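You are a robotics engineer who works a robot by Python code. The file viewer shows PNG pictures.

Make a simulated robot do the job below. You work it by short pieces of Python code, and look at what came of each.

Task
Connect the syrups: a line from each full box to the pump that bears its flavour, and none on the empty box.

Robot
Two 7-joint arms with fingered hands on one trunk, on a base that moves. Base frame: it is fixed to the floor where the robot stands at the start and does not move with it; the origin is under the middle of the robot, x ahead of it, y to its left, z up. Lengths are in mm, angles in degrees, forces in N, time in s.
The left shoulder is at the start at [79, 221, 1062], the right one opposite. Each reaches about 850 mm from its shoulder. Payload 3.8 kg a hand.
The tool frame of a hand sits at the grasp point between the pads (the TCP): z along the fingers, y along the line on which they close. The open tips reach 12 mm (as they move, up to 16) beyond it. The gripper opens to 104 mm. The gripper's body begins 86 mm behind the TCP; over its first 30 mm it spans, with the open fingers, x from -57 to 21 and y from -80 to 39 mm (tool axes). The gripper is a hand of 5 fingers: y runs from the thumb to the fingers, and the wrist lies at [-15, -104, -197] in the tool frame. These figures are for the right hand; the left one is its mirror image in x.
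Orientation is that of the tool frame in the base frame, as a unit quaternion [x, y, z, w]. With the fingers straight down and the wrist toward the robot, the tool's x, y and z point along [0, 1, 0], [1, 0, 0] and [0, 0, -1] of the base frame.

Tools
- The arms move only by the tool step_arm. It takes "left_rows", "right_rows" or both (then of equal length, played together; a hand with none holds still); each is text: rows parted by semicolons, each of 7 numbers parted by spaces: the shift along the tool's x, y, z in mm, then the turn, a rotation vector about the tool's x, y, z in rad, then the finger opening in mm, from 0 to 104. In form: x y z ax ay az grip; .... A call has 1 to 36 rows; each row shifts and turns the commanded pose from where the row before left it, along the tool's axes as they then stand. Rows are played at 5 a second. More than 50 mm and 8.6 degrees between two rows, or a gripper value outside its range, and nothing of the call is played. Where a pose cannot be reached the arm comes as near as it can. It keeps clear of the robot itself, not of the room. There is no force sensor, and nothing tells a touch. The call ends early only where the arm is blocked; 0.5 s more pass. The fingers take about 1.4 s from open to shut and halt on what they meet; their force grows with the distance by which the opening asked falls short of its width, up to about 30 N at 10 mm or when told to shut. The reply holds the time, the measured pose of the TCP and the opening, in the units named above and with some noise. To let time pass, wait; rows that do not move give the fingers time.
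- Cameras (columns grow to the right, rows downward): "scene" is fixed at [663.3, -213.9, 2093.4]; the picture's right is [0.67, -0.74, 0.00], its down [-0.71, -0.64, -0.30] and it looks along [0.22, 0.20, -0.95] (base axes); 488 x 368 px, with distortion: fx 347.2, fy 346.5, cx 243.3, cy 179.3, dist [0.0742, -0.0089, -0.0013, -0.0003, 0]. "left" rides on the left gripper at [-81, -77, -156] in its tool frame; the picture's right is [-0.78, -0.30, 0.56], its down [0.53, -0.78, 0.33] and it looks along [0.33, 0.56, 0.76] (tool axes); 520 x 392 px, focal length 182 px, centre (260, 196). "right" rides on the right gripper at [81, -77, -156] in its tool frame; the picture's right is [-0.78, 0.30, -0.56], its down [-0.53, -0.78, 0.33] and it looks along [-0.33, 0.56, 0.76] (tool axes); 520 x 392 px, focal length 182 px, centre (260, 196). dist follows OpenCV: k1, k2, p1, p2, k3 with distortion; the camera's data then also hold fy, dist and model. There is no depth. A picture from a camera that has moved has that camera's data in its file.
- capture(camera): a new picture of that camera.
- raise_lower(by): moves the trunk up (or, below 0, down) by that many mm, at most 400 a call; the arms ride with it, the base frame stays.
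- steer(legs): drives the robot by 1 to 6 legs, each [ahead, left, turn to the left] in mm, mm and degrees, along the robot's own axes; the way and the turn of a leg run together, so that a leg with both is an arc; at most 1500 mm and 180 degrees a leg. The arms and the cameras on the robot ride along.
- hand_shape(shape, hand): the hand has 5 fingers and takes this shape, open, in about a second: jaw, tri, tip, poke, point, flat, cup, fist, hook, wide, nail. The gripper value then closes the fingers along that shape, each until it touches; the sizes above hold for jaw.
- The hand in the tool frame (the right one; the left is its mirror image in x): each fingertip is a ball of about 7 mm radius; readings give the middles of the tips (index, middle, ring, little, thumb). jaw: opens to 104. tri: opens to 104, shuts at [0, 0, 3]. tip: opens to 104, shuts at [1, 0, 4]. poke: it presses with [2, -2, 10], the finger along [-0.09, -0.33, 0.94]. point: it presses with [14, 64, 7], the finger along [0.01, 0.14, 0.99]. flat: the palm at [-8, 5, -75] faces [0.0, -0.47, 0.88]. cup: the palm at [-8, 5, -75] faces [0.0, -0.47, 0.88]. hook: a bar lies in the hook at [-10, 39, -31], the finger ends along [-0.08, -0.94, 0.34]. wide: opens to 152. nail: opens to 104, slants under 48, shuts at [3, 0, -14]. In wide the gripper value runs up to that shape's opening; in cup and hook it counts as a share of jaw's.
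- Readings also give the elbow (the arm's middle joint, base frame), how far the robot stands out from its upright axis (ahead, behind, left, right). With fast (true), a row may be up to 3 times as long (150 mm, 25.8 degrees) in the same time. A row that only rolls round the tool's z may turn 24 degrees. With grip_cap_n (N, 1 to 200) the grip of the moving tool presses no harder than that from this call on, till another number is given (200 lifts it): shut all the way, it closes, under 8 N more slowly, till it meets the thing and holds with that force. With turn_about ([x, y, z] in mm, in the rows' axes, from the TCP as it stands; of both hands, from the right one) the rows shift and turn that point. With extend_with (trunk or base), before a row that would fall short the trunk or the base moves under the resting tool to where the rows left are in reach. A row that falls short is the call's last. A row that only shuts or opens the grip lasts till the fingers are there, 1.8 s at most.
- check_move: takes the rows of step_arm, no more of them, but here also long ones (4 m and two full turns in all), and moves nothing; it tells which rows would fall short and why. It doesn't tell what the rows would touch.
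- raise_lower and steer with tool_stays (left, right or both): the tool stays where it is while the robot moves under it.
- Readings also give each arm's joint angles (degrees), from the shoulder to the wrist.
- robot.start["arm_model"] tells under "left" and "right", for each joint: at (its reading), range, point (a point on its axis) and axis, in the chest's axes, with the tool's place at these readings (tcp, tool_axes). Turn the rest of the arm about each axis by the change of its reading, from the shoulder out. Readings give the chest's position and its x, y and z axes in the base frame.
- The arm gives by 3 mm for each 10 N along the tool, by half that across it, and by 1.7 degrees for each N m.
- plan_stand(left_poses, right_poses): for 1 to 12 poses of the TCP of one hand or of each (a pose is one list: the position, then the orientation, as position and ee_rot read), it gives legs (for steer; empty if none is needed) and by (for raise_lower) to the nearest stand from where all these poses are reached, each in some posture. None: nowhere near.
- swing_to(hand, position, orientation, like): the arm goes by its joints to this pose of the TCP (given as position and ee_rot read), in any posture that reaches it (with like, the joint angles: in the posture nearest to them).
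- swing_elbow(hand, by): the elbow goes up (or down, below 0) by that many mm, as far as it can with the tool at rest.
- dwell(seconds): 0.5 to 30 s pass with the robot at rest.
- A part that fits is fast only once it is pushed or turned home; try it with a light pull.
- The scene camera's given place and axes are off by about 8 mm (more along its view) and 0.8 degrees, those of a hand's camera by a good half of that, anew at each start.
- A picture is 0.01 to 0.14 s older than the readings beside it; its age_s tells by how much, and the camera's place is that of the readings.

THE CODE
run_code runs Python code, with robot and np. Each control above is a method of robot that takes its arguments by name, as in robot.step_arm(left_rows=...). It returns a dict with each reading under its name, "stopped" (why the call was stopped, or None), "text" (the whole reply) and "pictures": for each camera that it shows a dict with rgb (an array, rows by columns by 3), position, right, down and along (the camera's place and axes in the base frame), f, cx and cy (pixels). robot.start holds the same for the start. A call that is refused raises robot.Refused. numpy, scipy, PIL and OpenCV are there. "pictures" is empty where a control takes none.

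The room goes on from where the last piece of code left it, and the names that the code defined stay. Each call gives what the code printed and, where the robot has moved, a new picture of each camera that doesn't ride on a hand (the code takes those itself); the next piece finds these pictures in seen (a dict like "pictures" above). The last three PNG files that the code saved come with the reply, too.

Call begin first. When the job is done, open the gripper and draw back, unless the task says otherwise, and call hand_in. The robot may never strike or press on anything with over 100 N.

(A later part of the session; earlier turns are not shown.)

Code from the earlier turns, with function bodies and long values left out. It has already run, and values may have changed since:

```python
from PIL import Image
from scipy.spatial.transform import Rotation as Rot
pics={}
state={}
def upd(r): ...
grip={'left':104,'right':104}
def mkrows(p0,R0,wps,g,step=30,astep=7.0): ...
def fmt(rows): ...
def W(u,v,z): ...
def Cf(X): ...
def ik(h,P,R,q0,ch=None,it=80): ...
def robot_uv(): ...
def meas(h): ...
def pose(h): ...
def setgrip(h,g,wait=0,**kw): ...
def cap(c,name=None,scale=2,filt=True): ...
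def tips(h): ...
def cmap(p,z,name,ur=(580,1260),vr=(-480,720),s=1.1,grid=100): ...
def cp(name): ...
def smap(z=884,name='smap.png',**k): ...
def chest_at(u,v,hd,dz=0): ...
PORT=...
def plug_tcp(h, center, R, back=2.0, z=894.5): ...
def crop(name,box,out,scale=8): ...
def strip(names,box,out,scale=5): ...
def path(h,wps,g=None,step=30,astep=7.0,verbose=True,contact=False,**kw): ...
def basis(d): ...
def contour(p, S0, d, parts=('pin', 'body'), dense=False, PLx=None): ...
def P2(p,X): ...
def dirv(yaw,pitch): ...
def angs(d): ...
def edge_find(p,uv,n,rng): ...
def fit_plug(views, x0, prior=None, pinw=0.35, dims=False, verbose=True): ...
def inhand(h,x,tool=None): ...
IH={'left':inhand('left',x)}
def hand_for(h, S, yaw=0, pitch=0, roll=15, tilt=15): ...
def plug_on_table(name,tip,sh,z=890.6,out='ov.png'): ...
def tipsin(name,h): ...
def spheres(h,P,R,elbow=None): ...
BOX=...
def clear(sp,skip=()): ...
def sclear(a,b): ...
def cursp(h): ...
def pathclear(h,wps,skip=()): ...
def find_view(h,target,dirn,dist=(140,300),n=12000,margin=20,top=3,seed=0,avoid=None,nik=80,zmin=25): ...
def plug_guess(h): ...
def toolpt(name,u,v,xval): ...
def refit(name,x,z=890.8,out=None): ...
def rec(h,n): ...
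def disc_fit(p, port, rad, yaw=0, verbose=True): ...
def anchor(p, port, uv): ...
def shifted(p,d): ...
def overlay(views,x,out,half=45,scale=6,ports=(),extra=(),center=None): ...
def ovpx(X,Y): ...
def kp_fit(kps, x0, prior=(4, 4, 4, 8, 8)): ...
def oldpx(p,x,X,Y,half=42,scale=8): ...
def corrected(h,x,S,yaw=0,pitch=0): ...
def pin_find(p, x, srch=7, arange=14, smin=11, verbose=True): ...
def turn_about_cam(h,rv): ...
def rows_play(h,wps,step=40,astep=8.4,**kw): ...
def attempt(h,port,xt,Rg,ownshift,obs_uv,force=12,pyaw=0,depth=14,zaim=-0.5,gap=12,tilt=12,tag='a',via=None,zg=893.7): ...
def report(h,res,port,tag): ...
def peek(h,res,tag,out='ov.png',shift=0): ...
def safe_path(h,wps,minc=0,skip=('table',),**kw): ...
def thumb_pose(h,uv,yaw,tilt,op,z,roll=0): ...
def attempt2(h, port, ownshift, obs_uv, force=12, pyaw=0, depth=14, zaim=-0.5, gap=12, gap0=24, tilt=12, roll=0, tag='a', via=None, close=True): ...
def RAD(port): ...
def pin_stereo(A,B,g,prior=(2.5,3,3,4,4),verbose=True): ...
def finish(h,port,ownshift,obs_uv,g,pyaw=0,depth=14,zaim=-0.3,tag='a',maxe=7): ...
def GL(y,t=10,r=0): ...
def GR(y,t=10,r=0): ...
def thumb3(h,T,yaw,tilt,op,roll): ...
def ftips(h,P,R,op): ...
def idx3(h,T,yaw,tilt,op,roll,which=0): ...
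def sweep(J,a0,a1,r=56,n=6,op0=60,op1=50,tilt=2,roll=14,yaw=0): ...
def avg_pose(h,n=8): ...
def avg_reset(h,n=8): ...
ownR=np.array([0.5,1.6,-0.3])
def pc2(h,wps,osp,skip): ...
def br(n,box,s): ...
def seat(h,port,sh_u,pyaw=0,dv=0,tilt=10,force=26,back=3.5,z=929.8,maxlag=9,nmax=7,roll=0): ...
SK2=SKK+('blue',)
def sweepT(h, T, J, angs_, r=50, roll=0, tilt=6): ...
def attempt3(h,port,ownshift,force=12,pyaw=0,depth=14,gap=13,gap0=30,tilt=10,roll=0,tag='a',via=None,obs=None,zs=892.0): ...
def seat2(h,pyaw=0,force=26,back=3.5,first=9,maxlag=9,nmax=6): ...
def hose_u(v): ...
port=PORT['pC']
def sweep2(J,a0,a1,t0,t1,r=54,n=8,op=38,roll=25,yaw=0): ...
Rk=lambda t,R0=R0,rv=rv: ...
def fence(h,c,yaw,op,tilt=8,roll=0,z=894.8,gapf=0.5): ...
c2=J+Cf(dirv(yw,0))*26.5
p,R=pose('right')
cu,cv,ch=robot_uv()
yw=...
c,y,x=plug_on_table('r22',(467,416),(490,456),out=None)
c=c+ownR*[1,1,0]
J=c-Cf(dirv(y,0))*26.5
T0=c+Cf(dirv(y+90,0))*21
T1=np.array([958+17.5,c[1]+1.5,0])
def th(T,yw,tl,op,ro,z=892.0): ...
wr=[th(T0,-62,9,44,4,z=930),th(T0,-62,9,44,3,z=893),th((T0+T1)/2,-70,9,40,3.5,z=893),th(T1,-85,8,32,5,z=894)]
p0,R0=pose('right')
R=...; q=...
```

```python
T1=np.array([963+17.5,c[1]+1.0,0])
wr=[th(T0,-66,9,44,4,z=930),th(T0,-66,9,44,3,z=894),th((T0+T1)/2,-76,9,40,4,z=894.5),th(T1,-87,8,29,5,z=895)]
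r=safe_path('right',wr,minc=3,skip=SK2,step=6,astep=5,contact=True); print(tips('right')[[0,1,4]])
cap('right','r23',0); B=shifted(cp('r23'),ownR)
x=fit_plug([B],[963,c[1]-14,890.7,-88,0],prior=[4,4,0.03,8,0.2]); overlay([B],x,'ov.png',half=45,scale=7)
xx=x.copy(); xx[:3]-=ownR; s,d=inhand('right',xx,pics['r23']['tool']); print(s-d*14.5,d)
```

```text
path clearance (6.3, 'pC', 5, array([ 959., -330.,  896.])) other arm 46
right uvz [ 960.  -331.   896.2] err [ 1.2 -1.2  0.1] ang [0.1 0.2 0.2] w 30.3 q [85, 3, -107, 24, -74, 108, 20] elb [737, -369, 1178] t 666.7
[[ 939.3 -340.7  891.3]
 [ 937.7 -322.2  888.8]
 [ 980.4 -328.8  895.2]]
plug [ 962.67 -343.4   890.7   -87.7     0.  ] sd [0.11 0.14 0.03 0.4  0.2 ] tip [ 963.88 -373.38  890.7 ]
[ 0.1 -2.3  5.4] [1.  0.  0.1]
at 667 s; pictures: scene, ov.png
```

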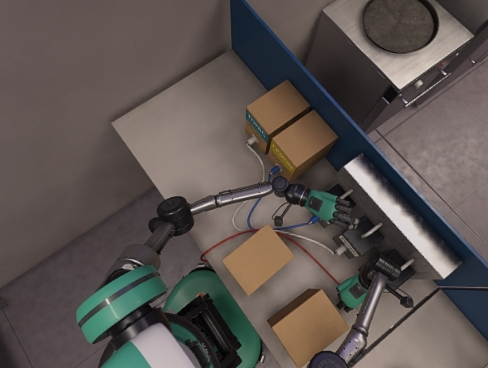

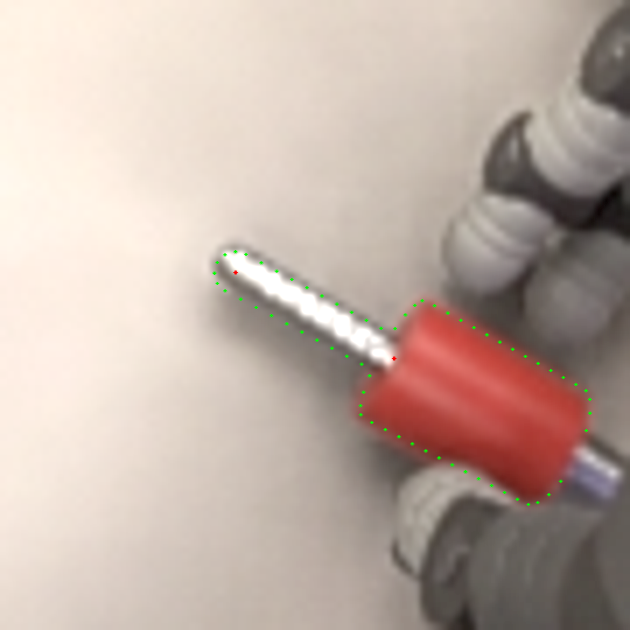

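```python
avg_reset('left',5); cap('left','l27',0); uvO=disc_fit(cp('l27'),port,15)
t=np.radians(8); d=np.array([np.cos(t),0,np.sin(t)]); IH['right']=(np.array([0,0,4.3])+d*14.5,d)
via=[(W(956,-378,896.3),GR(-87,8,5)),(W(953,-362,896),GR(-48,8,5)),(W(963,-340,895.8),GR(-18,8,3))]
Pend=hand_for('right',np.array([port[0]-47.5,port[1]-1.6,891.9]),yaw=0,tilt=8,roll=2); print(Cf(Pend[0]))
print(pathclear('right',via+[Pend],skip=SK2))
p0,R0=pose('right'); rows=mkrows(p0,R0,via+[Pend],grip['right'],step=18,astep=8); print(len(rows),robot.check_move(right_rows=fmt(rows))['text'][:200])
overlay([anchor(cp('l27'),port,uvO)],None,'ov.png',half=60,scale=5,ports=[port])
```

```text
left avg - est [-2.1 -1.3 -3.6] [ 0.3  0.2 -0.2] t 666.7
disc shift px [ 0.96 -0.17] radius 14.77 rms 0.09
[ 978.2 -322.3  896.2]
path clearance (4.0, 'tC', 7, array([ 957., -356.,  896.])) other arm 64
4.0
15 every row is in reach
right fingertips at the last pose, as now bent (base frame): [[906.0, -524.0, 892.0], [889.0, -521.0, 890.0], [870.0, -490.0, 948.0], [859.0, -487.0, 952.0], [906.0, -479.0, 893.
anchor shift [0.8 0.1 0.6]
at 667 s; pictures: scene, ov.png
```

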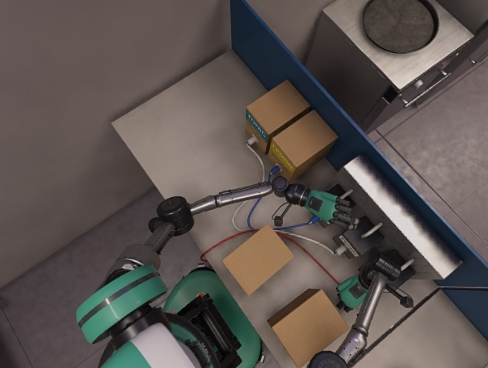

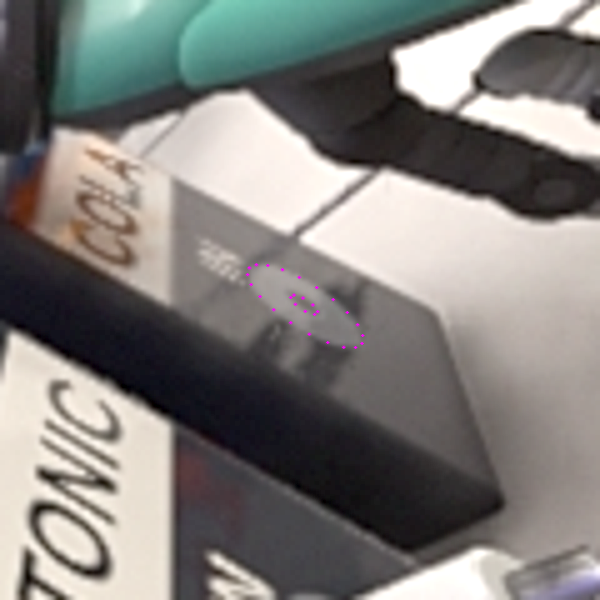

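```python
p,R=pose('right'); rows_play('right',[(p+W(0.5,0,-1.0),R)])
via=[(W(951,-376,896.0),GR(-87,8,5)),(W(951,-362,895.8),GR(-48,8,5)),(W(963,-340,895.6),GR(-18,8,3))]
res=attempt3('right',port,ownR,force=12,gap=15,gap0=17.5,tilt=8,roll=2,tag='g',via=via,zs=891.7,depth=16)
```

```text
right width 17.0 tips [[9.9, 16.9, 4.1], [-9.0, 15.5, 4.1], [-25.1, -7.4, -58.3], [-35.9, -8.0, -65.0], [-0.1, -14.2, 3.4]]
disc shift px [-0.14 -0.71] radius 14.79 rms 0.08
pin score 0.208 shift [-0.5 -3.5] turn -1.0
plug [ 995.31 -324.07  891.42    0.56   -0.01] sd [0.41 0.77 0.4  2.08 0.7 ] tip [1025.3  -323.77  891.42] res [ 0.06 -0.03  0.13]
disc shift px [-0.87 -0.94] radius 14.74 rms 0.08
anchor shift [ 0.3  0.7 -1.3]
pin score 0.218 shift [ 1.2 -0.5] turn 3.5
pin score 0.172 shift [ 1.8 -2. ] turn -1.5
plug [ 994.29 -319.93  927.56   -4.38   -3.69] sd [0.35 0.84 0.77 2.17 2.  ] tip [1024.14 -322.22  925.63] res [ 0.63  0.22 -0.36 -0.41  0.79  0.32]
correction [ 0.   1.5 -0.2]
pushed 2.0 err [-6.1 -1.  -0.8] w 17.7
at 676 s; pictures: scene, ov.png
```

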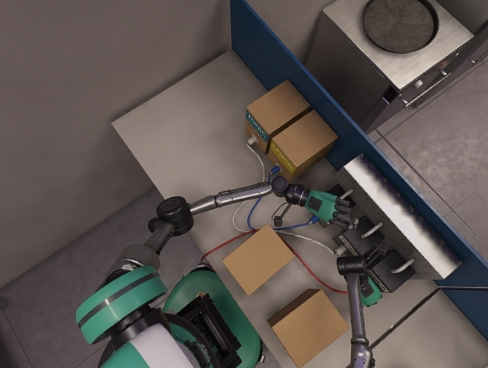

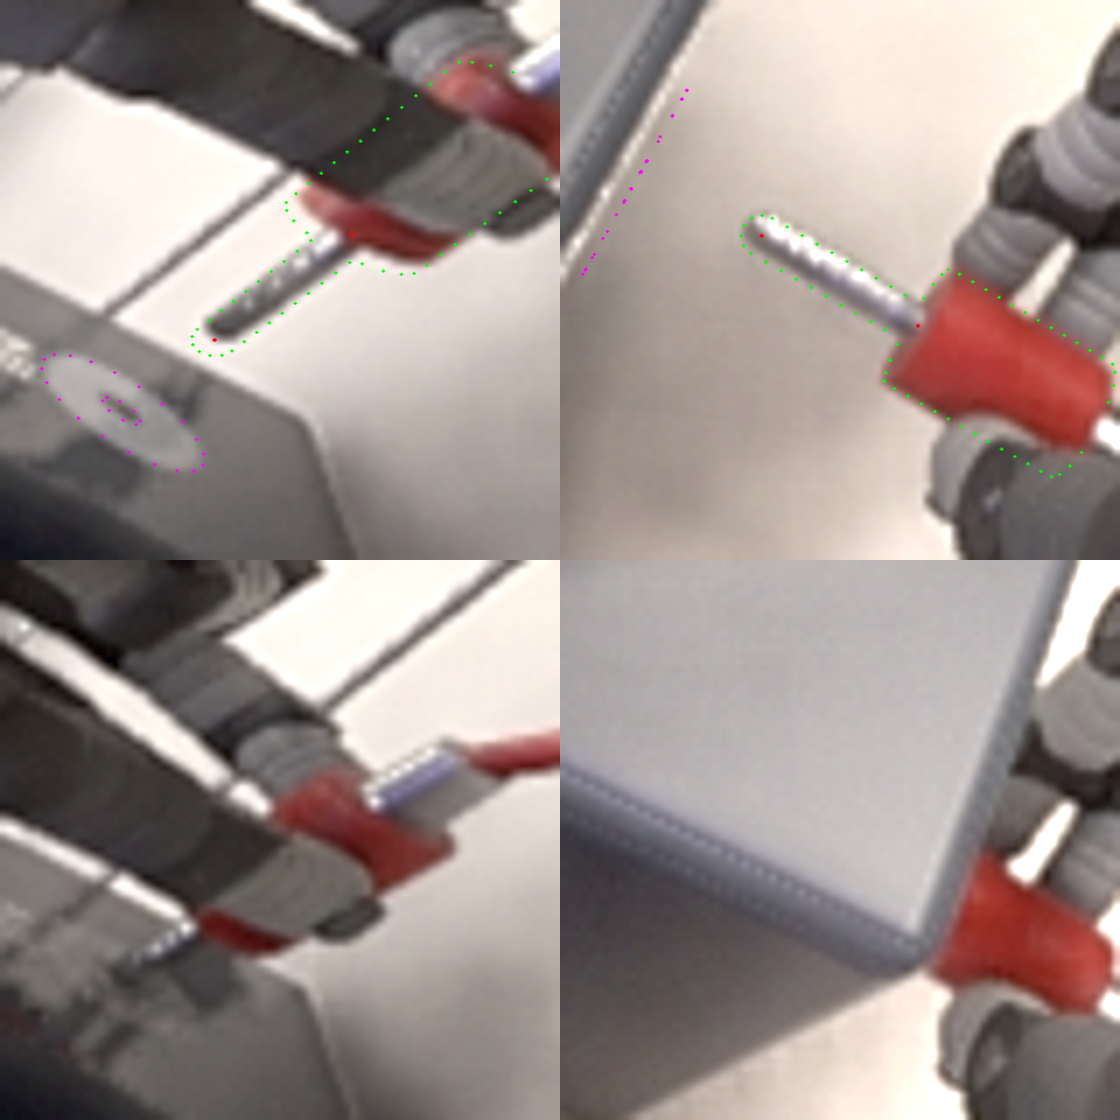

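```python
pm,_=avg_pose('right',4); print(Cf(pm),Cf(pm-pose('right')[0]),state['right_width'])
p,R=pose('right'); rows_play('right',[(p+W(3,-1,-1.0),R),(p+W(6,-1,-1.0),R)],step=3)
pm,_=avg_pose('right',4); print(Cf(pm),Cf(pm-pose('right')[0]),state['right_width'])
peek('right',res,'g4')
```

```text
[1004.8 -318.3  929.9] [-6.1 -1.  -0.8] 17.7
[1011.5 -319.3  930.7] [-5.3 -1.   1. ] 17.3
at 678 s; pictures: scene, ov.png
```

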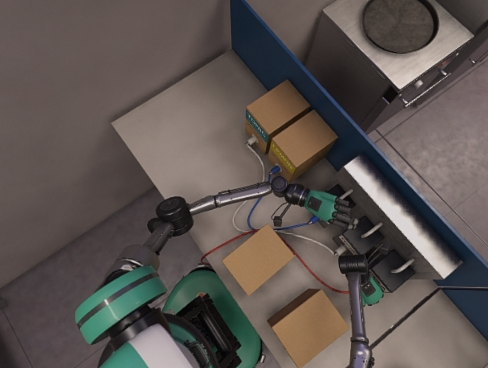

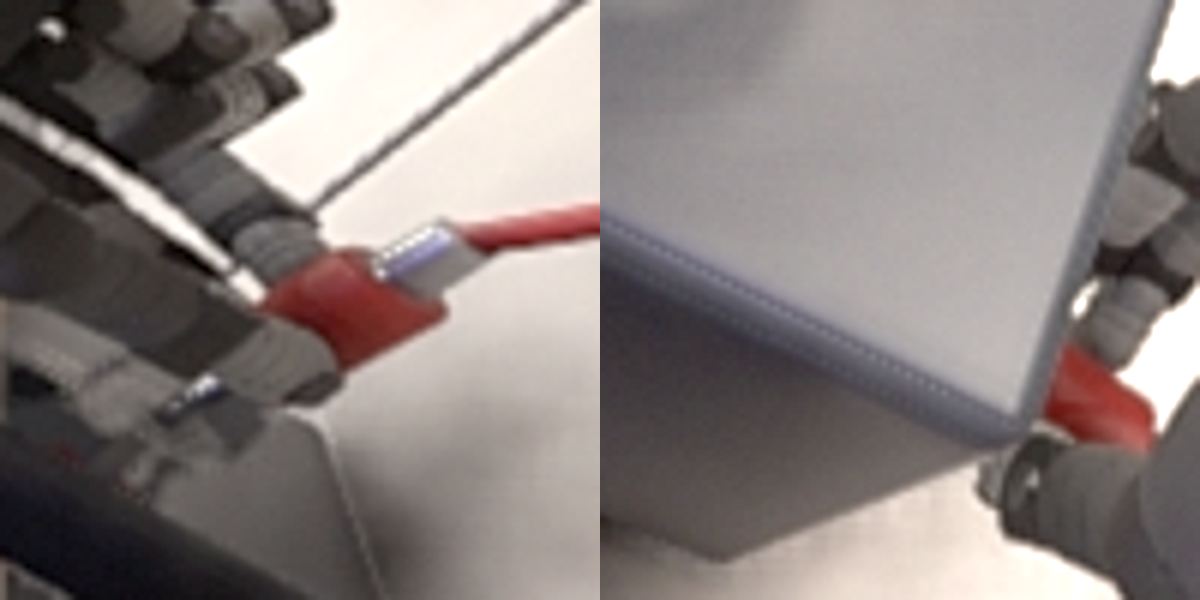

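```python
def views(tag):
    A=dict(res['A']); A['rgb']=pics['l'+tag]['rgb']
    return A,shifted(cp('r'+tag),ownR)
for tag,out in (('g3','ov.png'),('g4','ov2.png')):
    A,B=views(tag)
    pB=dict(B); 
    x=fit_plug([A,B],[1018,-320,926.5,-3,-3],prior=[5,2,2,5,5],pinw=0)
    overlay([A,B],x,out,half=40,scale=7,ports=[port])
print(Cf(pics['rg3']['tool'][0]),Cf(pics['rg4']['tool'][0]))
```

```text
plug [1018.86 -317.18  924.22   12.44    6.89] sd [0.19 0.31 0.33 0.96 1.02] tip [1047.94 -310.76  927.82]
plug [1018.23 -322.4   921.92  -14.35   -2.4 ] sd [0.23 0.28 0.19 0.82 0.59] tip [1047.27 -329.83  920.67]
[1004.3 -317.7  930.4] [1011.9 -319.1  930. ]
at 678 s; pictures: ov.png, ov2.png
```

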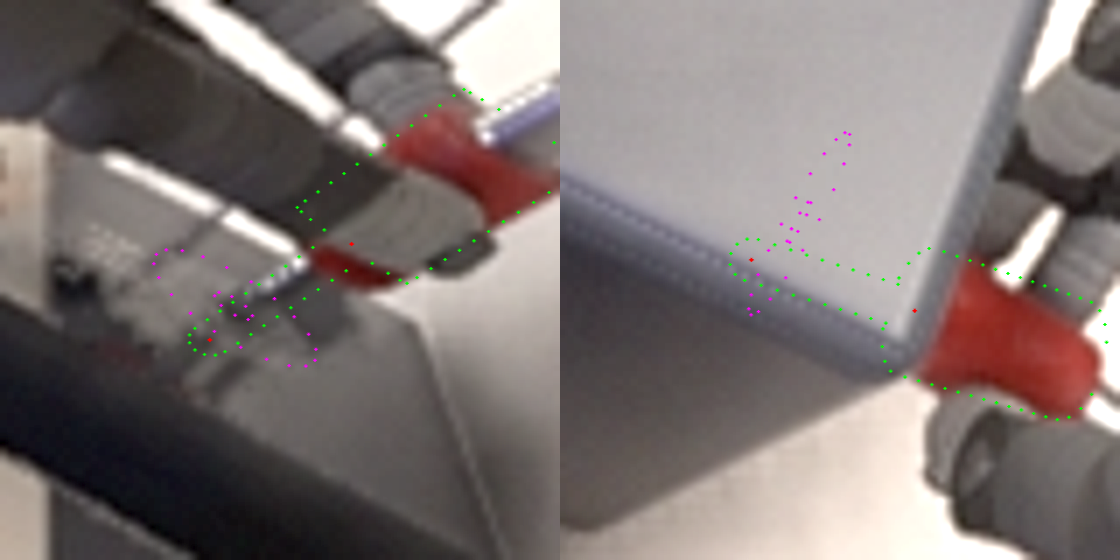

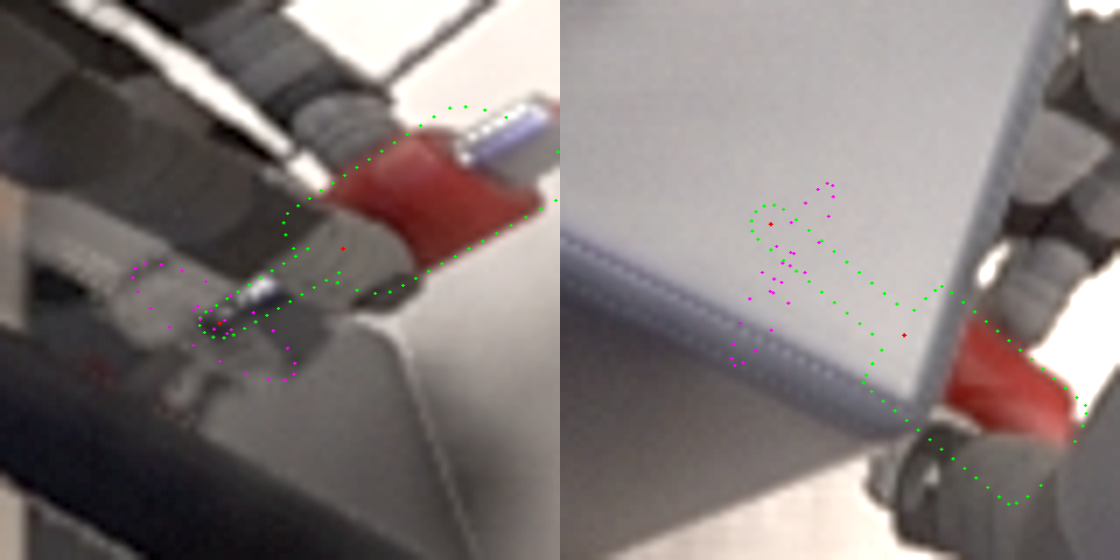

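```python
p,R=pose('right'); rows_play('right',[(p+W(-5,-1,0),R)],step=5)
setgrip('right',32)
p,R=pose('right'); rows_play('right',[(p+W(-22,0,14),R)],step=8); upd(robot.dwell(seconds=0.5)); avg_reset('right',5)
cap('right','r24',0); cap('left','l28',0)
A=anchor(cp('l28'),port,disc_fit(cp('l28'),port,15)); B=shifted(cp('r24'),ownR)
x=fit_plug([A,B],[1018,-319,924.5,-4,2],prior=[5,2,2,5,5],pinw=0)
overlay([A,B],x,'ov.png',half=45,scale=6,ports=[port],center=(1015,port[1],926))
```

```text
right width 32.7 tips [[8.1, 23.5, 3.5], [-8.7, 22.7, 4.1], [-24.9, -5.8, -57.6], [-36.8, -8.2, -63.1], [0.2, -24.0, 3.3]]
right avg - est [ 0.4 -0.3  0.7] [-0.1 -0.3  0.1] t 682.2
disc shift px [ 0.06 -1.01] radius 14.72 rms 0.09
anchor shift [ 1.   0.7 -0.7]
plug [1020.78 -318.21  925.93   -4.44    2.06] sd [0.12 0.21 0.21 0.7  0.74] tip [1050.67 -320.53  927.01]
at 682 s; pictures: scene, ov.png
```

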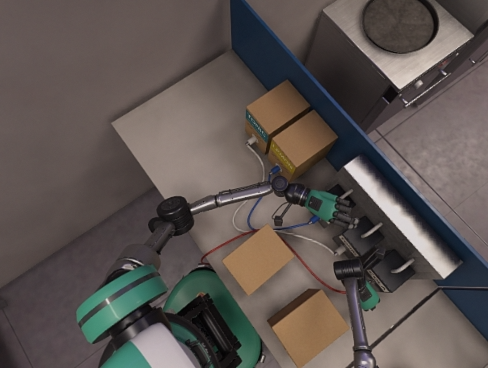

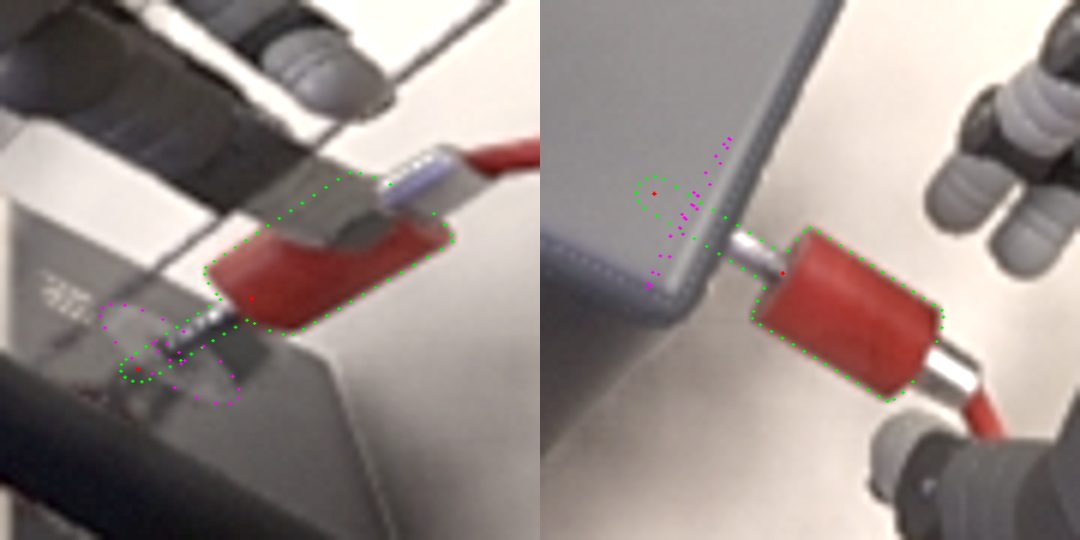

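```python
R=GR(0,8,0)
path('right',[(W(1002,-319,942),R,33),(W(1004.5,-319,929),R,33)],step=6)
setgrip('right',0,grip_cap_n=16)
for dv in ((0,-2.8,0.4),(4,0,0),(4,0,0),(4,0,0)):
    p,R=pose('right'); rows_play('right',[(p+W(*dv),R)],step=3)
    pm=meas('right')[0]; e=Cf(pm-pose('right')[0]); print(Cf(pm),e,state['right_width'])
    if e[0]<-6: break
peek('right',res,'g5')
```

```text
right uvz [1004.7 -319.2  929.4] err [ 0.2 -0.2  0.4] ang [-0.3  0.3 -0.4] w 32.2 q [100, 13, -120, 67, -101, 92, -34] elb [740, -420, 1246] t 683.9
right width 16.7 tips [[9.0, 15.3, 3.5], [-9.1, 13.5, 3.8], [-24.9, -7.2, -61.1], [-36.2, -7.8, -66.6], [0.4, -16.0, 1.5]]
[1005.  -320.2  928.7] [ 0.4  1.6 -0.7] 16.0
[1005.6 -322.   928.2] [-2.9 -0.1 -1.2] 16.0
[1009.7 -321.8  929.5] [-2.8  0.1  0.1] 15.2
[1013.3 -322.8  930. ] [-3.2 -0.9  0.5] 15.1
at 689 s; pictures: scene, ov.png
```

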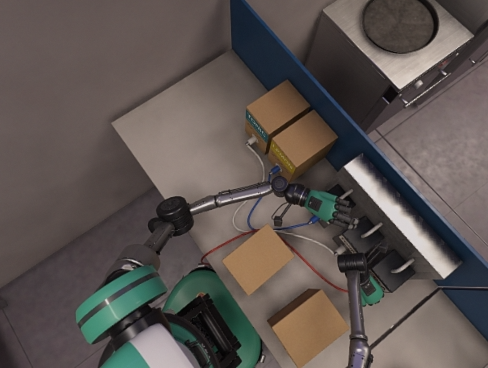

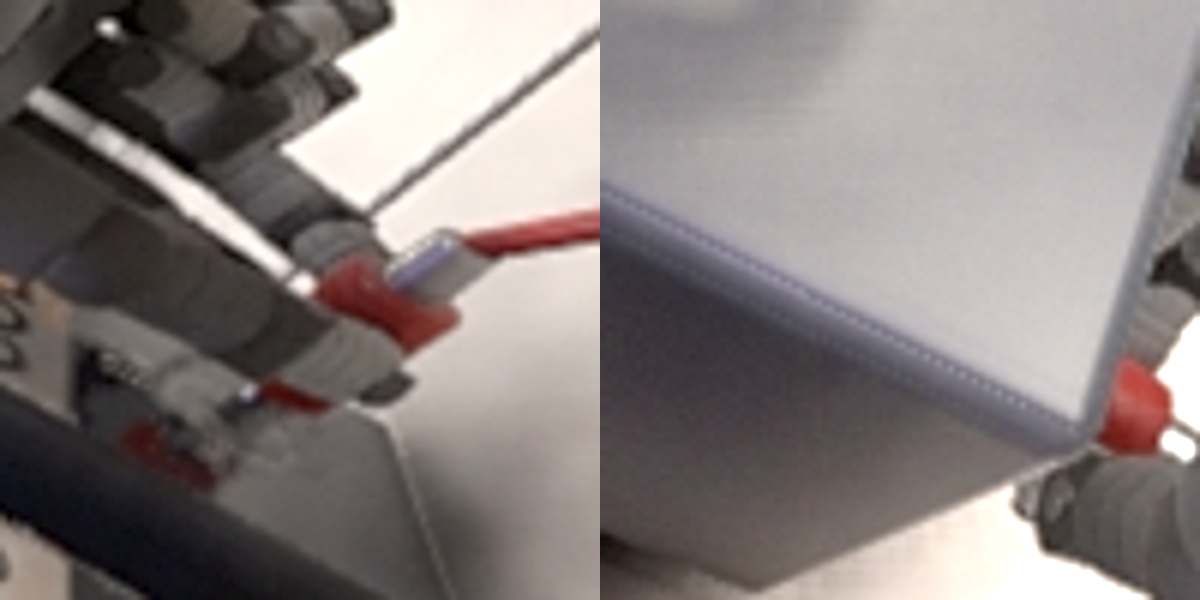

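```python
p,R=pose('right'); rows_play('right',[(p+W(-3,0,0),R)],step=4); setgrip('right',33)
seat('right',port,11.3,dv=-1.4,tilt=10,z=929.0,maxlag=10,back=3.2)
upd(robot.dwell(seconds=0.5)); avg_reset('right',4)
cap('right','r24',0); cap('left','l28',0)
A=anchor(cp('l28'),port,disc_fit(cp('l28'),port,15)); B=shifted(cp('r24'),ownR)
x=fit_plug([A,B],[1039,port[1],925.9,0,0],prior=[6,1,1,2,2],pinw=0)
overlay([A,B],x,'ov.png',half=45,scale=6,ports=[port],center=(1025,port[1],926))
```

```text
right width 32.5 tips [[9.2, 23.3, 4.6], [-8.1, 23.4, 3.9], [-25.1, -7.7, -57.4], [-35.8, -7.8, -61.6], [0.0, -24.8, 2.9]]
right uvz [1011.9 -323.6  928. ] err [ 0.1 -1.6 -1. ] ang [0.1 0.1 0.2] w 32.5 q [100, 14, -120, 68, -103, 90, -33] elb [738, -424, 1245] t 692.7
right width 13.7 tips [[6.5, 14.8, 3.8], [-11.7, 13.0, 3.5], [-25.4, -7.4, -61.4], [-35.7, -7.7, -67.2], [-0.9, -16.0, 1.7]]
advance 1.7 lag 3.3 13.6
advance 3.9 lag 6.1 13.7
advance 9.5 lag 5.5 13.7
advance 13.1 lag 5.4 13.7
advance 16.7 lag 5.3 13.3
advance 15.4 lag 10.1 12.7
right width 33.9 tips [[8.1, 25.9, 3.2], [-9.4, 24.1, 3.9], [-25.8, -7.0, -56.4], [-37.4, -8.1, -62.1], [0.8, -24.9, 2.9]]
right uvz [ 992.4 -322.6  975.8] err [ 0.2 -0.3  2. ] ang [0.  0.  0.2] w 32.4 q [106, 18, -120, 77, -100, 94, -31] elb [728, -443, 1278] t 703.3
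right avg - est [-0.1 -0.2  1.4] [0.  0.1 0.1] t 703.8
disc shift px [-0.2 -2.9] radius 13.59 rms 0.18
anchor shift [ 2.6  2.1 -2.3]
plug [1042.13 -322.9   920.75   -0.05    0.68] sd [0.18 0.29 0.23 0.85 0.76] tip [1072.13 -322.92  921.1 ]
at 704 s; pictures: scene, ov.png
```

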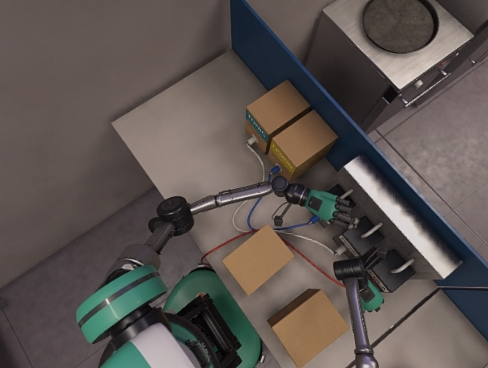

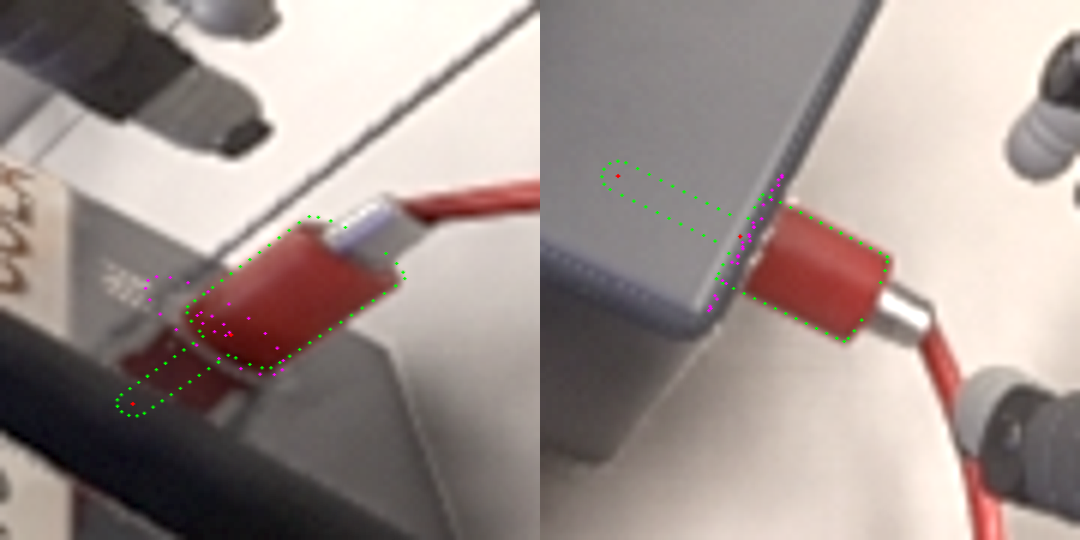

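```python
BOX['plug5']=(998,1040,-331,-310,915,937)
p0,R0=pose('left'); R1=GL(-165,8,-25); rv=Rot.from_matrix(R0.T@R1).as_rotvec()
wl=[(W(1020,-50,1130),R0@Rot.from_rotvec(rv*0.35).as_matrix()),(W(945,90,1100),R1),(W(860,240,1080),GL(-120,8,-5))]
r=safe_path('left',wl,minc=8,skip=SK2)
pt=PORT['pT']; R=GR(0,10,0)
r=safe_path('right',[(W(992,-192,985),R,33)],minc=5,skip=SK2); upd(robot.dwell(seconds=0.5)); avg_reset('right',4)
cap('right','r25',0); B=shifted(cp('r25'),ownR)
x=fit_plug([B],[1040,pt[1],925.9,0,0],prior=[4,2,0.05,1,0.3],pinw=0); overlay([B],x,'ov.png',half=40,scale=8,ports=[pt],center=(1025,pt[1],926))
```

```text
path clearance (8.7, 'cola', 8, array([1049., -107., 1101.])) other arm 58
left uvz [ 859.4  240.3 1079.9] err [-0.6  0.3 -0.1] ang [-0.6 -0.   0.3] w 30.4 q [60, 100, -55, 106, 121, -54, -26] elb [445, 360, 1259] t 708.0
path clearance (19.9, 'plug5', 0, array([ 992., -311.,  977.])) other arm 247
right uvz [ 993.6 -192.6  983.3] err [ 1.6 -0.6 -1.7] ang [0.1 0.2 0.3] w 32.3 q [100, -3, -112, 56, -100, 102, -31] elb [739, -334, 1248] t 709.6
right avg - est [ 1.   0.7 -1.4] [ 0.1 -0.  -0.5] t 710.1
plug [1039.08 -190.34  925.9    -0.28   -0.05] sd [0.18 0.34 0.05 0.83 0.31] tip [1069.08 -190.48  925.87]
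at 710 s; pictures: scene, ov.png
```

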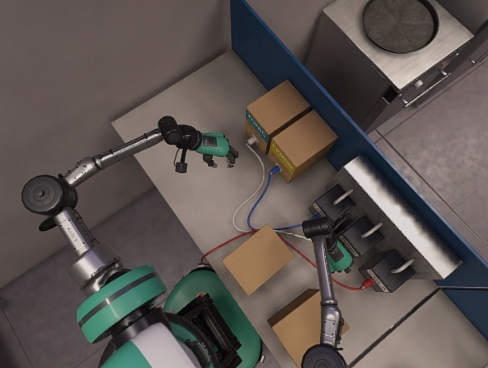

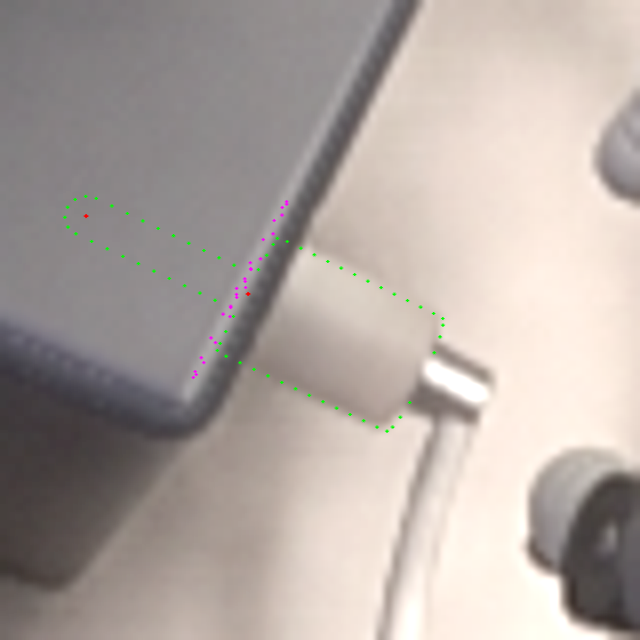

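```python
R=GR(0,10,0); T=np.array([1040-14.5-4.5,-191.6,929.2])
path('right',[(W(*(T+[-3,0,22])),R,33),(W(*T),R,33)],step=8)
setgrip('right',0,grip_cap_n=26)
for k in range(4):
    p,R=pose('right'); rows_play('right',[(p+W(4,0,0),R)],step=3)
    pm=meas('right')[0]; e=Cf(pm-pose('right')[0]); print(Cf(pm),e,state['right_width'])
    if e[0]<-7.5: break
p,R=pose('right'); rows_play('right',[(p+W(e[0],0,0),R)],step=4); setgrip('right',33)
p,R=pose('right'); path('right',[(p+W(-8,0,12),R),(W(992,-192,985),R)],step=10); upd(robot.dwell(seconds=0.5)); avg_reset('right',4)
cap('right','r26',0); B2=shifted(cp('r26'),ownR)
overlay([B,B2],np.array([*pt,0,0]),'ov.png',half=40,scale=8,ports=[pt],center=(1025,pt[1],926))
```

```text
right uvz [1020.5 -191.3  928.9] err [-0.5  0.3 -0.3] ang [-0.2 -0.2  0.1] w 32.3 q [86, -10, -100, 37, -120, 100, -40] elb [728, -297, 1184] t 712.5
right width 13.7 tips [[9.8, 15.2, 4.5], [-7.3, 16.0, 3.8], [-24.5, -7.4, -61.6], [-36.3, -6.9, -67.5], [0.4, -13.5, 2.1]]
[1021.7 -191.6  928.7] [-3.2 -0.  -0.4] 13.7
[1022.7 -191.5  929.1] [-6.2  0.  -0.1] 13.7
[1025.3 -191.2  930.3] [-7.6  0.3  1.1] 13.8
right width 32.4 tips [[9.2, 24.2, 3.6], [-9.4, 24.1, 4.5], [-24.9, -6.8, -56.4], [-35.4, -7.3, -62.2], [-1.2, -25.5, 3.2]]
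right uvz [ 991.3 -193.5  984.3] err [-0.7 -1.5 -0.7] ang [-0.1 -0.1  0. ] w 32.4 q [91, -1, -97, 57, -116, 109, -33] elb [740, -345, 1216] t 720.5
right avg - est [-0.5 -1.3 -0.7] [-0. -0.  0.] t 721.0
at 721 s; pictures: scene, ov.png
```

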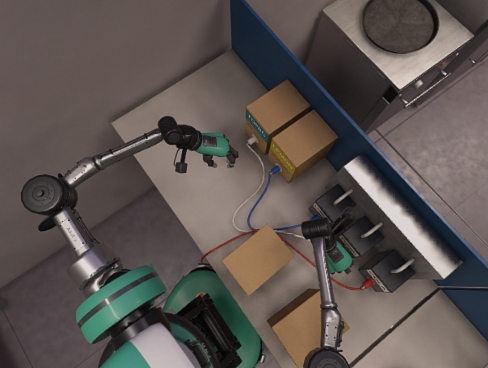

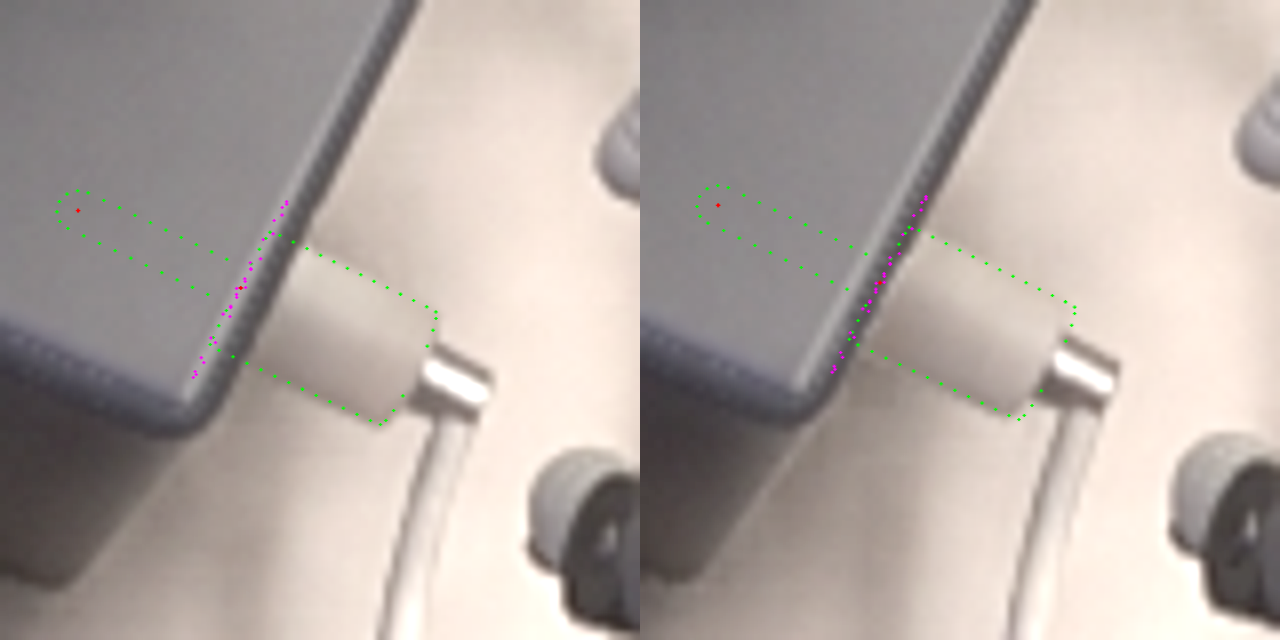

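```python
r=safe_path('right',[(W(975,-230,1090),GR(0,8,8)),(W(930,-380,1170),GR(10,8,10))],minc=5,skip=SK2)
wl=[(W(720,330,1050),GL(-140,5,-15)),(W(620,300,980),GL(-160,5,-30))]
r=safe_path('left',wl,minc=10,skip=SK2)
cap('left','l29',2); smap(ur=(480,1260))
```

```text
path clearance (30.2, 'pT', 0, array([ 990., -197.,  994.])) other arm 255
right uvz [ 927.6 -378.4 1173.2] err [-2.4  1.6  3.2] ang [0.  0.2 0. ] w 32.4 q [129, 42, -110, 97, -89, 104, -50] elb [644, -547, 1360] t 723.9
path clearance (136.0, 'tonic', 2, array([ 847.,  248., 1077.])) other arm 523
left uvz [616.9 299.7 982.6] err [-3.1 -0.3  2.6] ang [ 0.1 -0.1  0.1] w 31.2 q [87, 122, -109, 96, 156, -89, -112] elb [327, 332, 1237] t 726.7
at 727 s; pictures: scene, l29.png, smap.png
```

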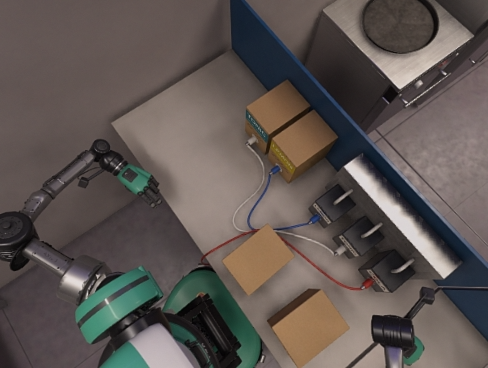

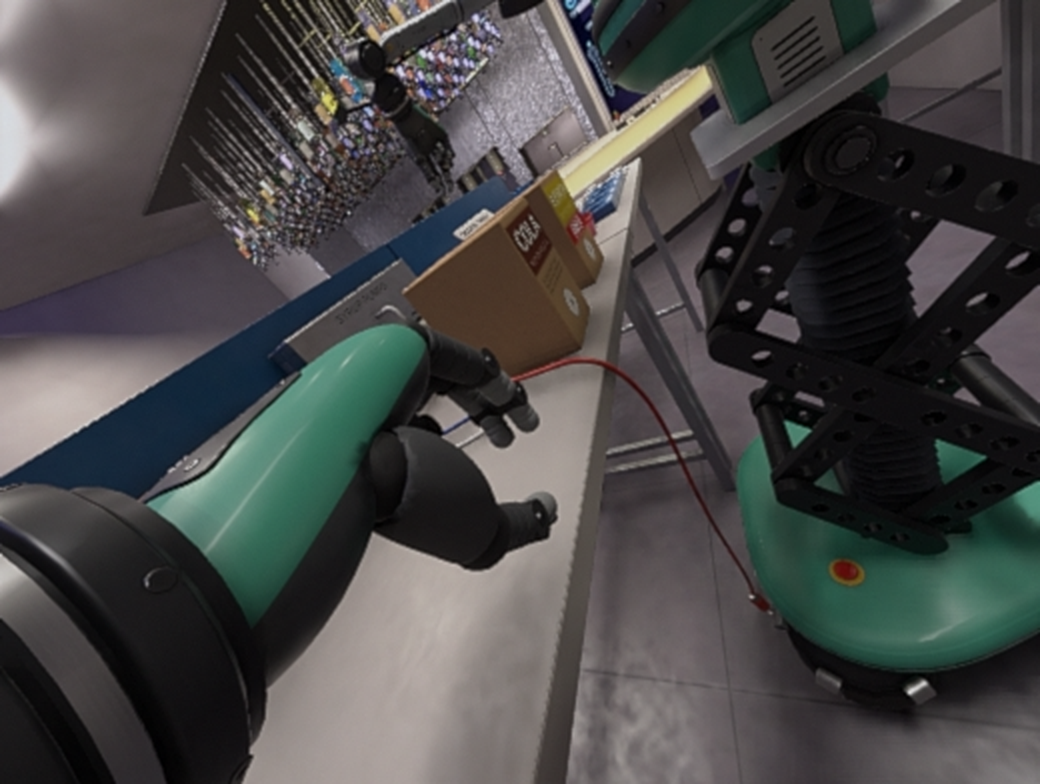

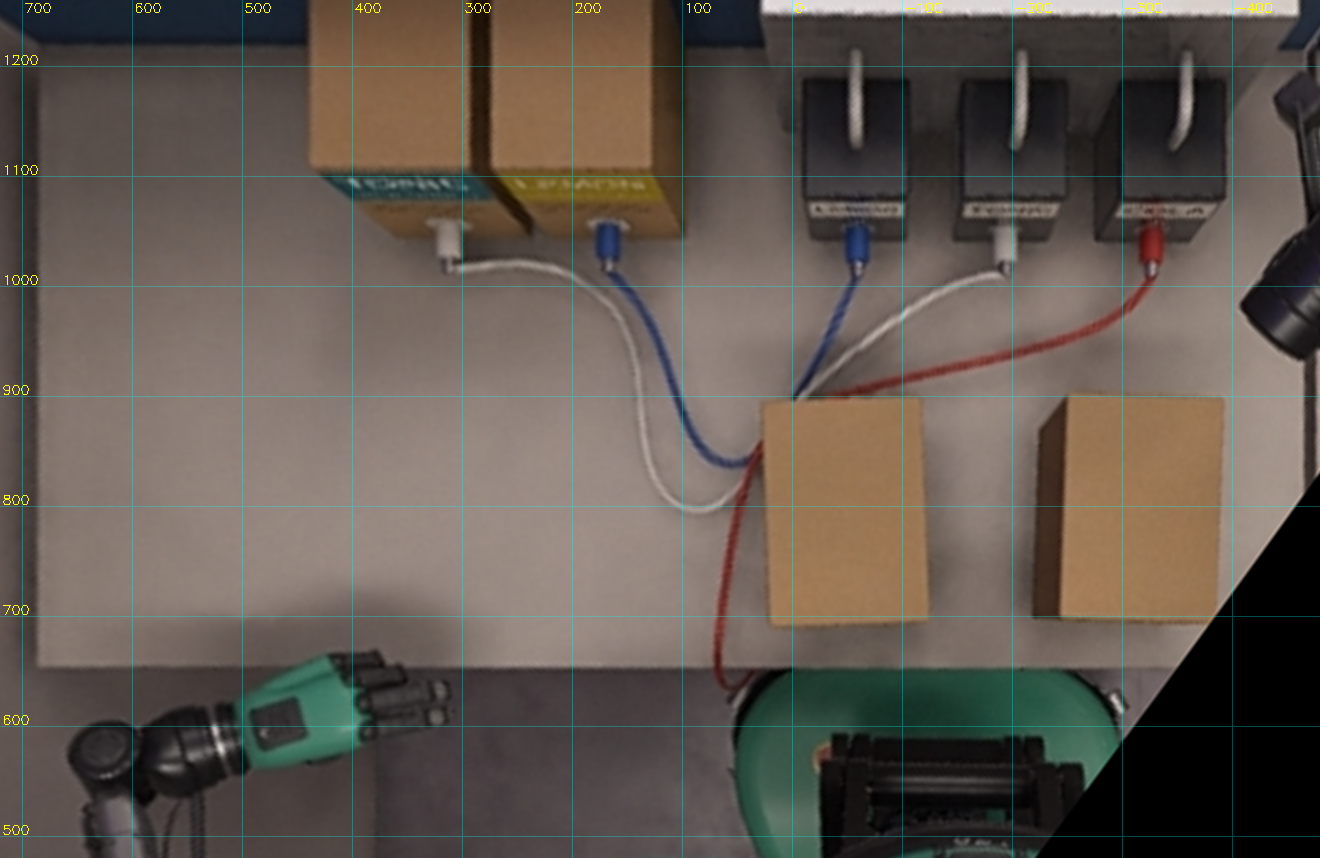

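```python
print([k for k in pics if k[0]=='s'][:20])
cap('scene','snow',0)
pics['sstart']=dict(robot.start['pictures']['scene']) if 'pictures' in robot.start else None
cmap(cp('snow'),1069,'a.png',ur=(640,1040),vr=(-400,80),s=1.4,grid=50); cmap(cp('sstart'),1069,'b.png',ur=(640,1040),vr=(-400,80),s=1.4,grid=50)
Image.fromarray(np.concatenate([np.array(Image.open('a.png')),np.array(Image.open('b.png'))],1)).save('c.png')
```

```text
['s0', 'sh_tri', 'sh_tip', 'sh_nail', 'snow', 'sA', 'sB', 'sC', 'sD']
at 727 s; pictures: a.png, b.png, c.png
```

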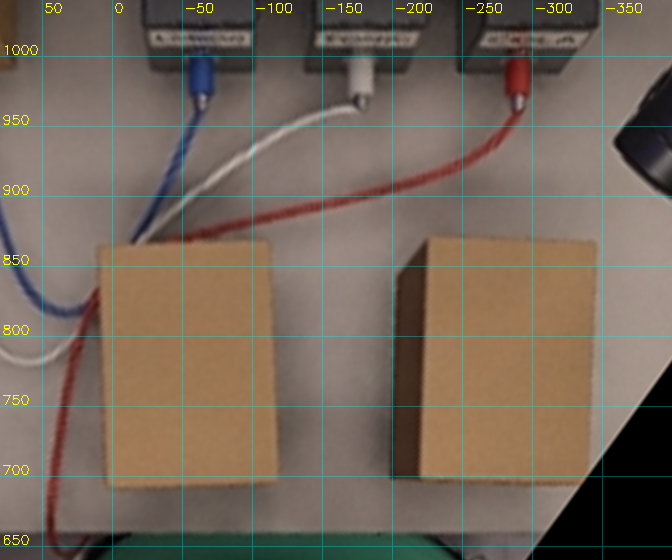

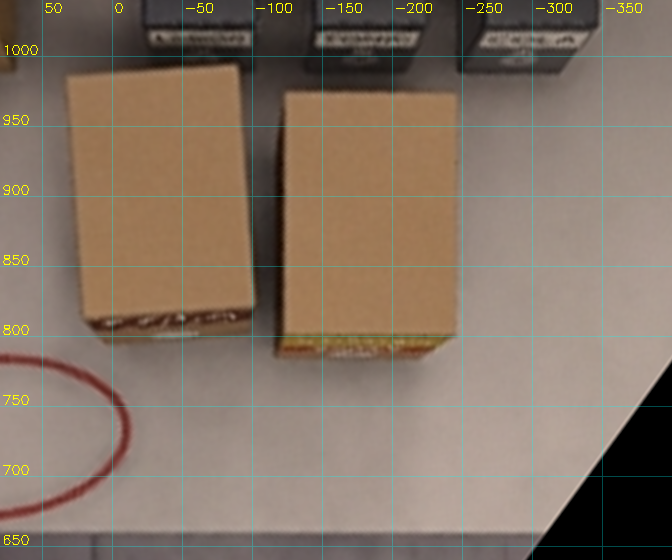

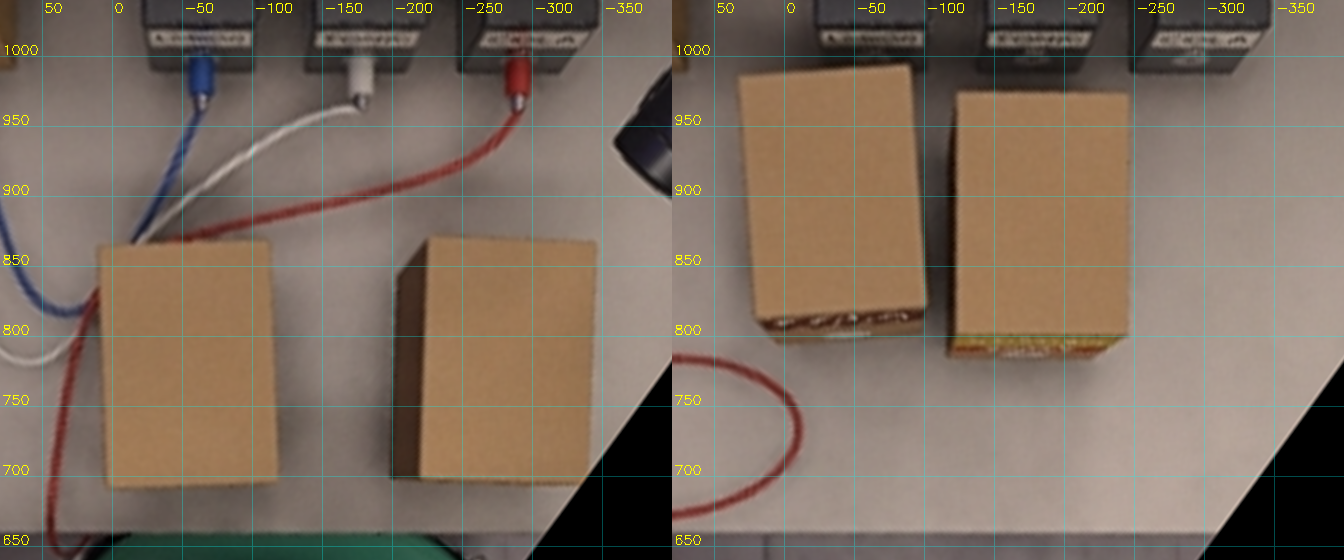

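```python
r=safe_path('left',[(W(720,380,1080),GL(-130,5,-10))],minc=10,skip=SK2)
upd(robot.hand_shape(shape='wide',hand='right')); grip['right']=145; setgrip('right',145)
Rb=GR(-2,0,0)
r=safe_path('right',[(W(792,-283,1130),Rb)],minc=5,skip=SK2); upd(robot.dwell(seconds=0.5)); avg_reset('right',4)
print(state['right_fingertips'])
r=path('right',[(W(792,-283,1085),Rb)],step=15); print(tips('right'))
cap('right','r27',2)
```

```text
path clearance (135.0, 'wallL', 7, array([ 674.,  344., 1035.])) other arm 655
left uvz [ 722.2  379.8 1079.1] err [ 2.2 -0.2 -0.9] ang [ 0.1 -0.3  0.1] w 31.2 q [85, 119, -83, 95, 139, -73, -68] elb [341, 338, 1253] t 728.5
right width 145.0 tips [[6.2, 73.2, -8.1], [-11.3, 76.7, -10.3], [-28.1, 79.9, -14.0], [-44.9, 75.2, -35.2], [0.5, -69.7, -6.0]]
path clearance (41.0, 'empty', 0, array([ 792., -283., 1130.])) other arm 502
right uvz [ 791.6 -282.8 1127. ] err [-0.4  0.2 -3. ] ang [-0.1 -0.4  0.2] w 145.0 q [141, 22, -120, 112, -63, 105, -18] elb [650, -463, 1420] t 732.0
right avg - est [-0.   0.1 -1.2] [ 0.1  0.1 -0. ] t 732.5
[[6.1, 79.4, -10.8], [-11.0, 80.3, -10.3], [-28.1, 79.9, -14.0], [-44.9, 75.2, -35.2], [0.2, -79.6, -12.3]]
right uvz [ 794.9 -282.7 1086.6] err [2.9 0.3 1.6] ang [ 0.  -0.1  0.1] w 145.0 q [137, 21, -123, 113, -65, 100, -15] elb [664, -455, 1412] t 733.4
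[[ 795.8 -362.5 1096.1]
 [ 778.7 -362.8 1095.5]
 [ 761.6 -361.8 1099.2]
 [ 745.  -356.6 1120.4]
 [ 795.4 -203.4 1097.6]]
at 733 s; pictures: scene, r27.png
```

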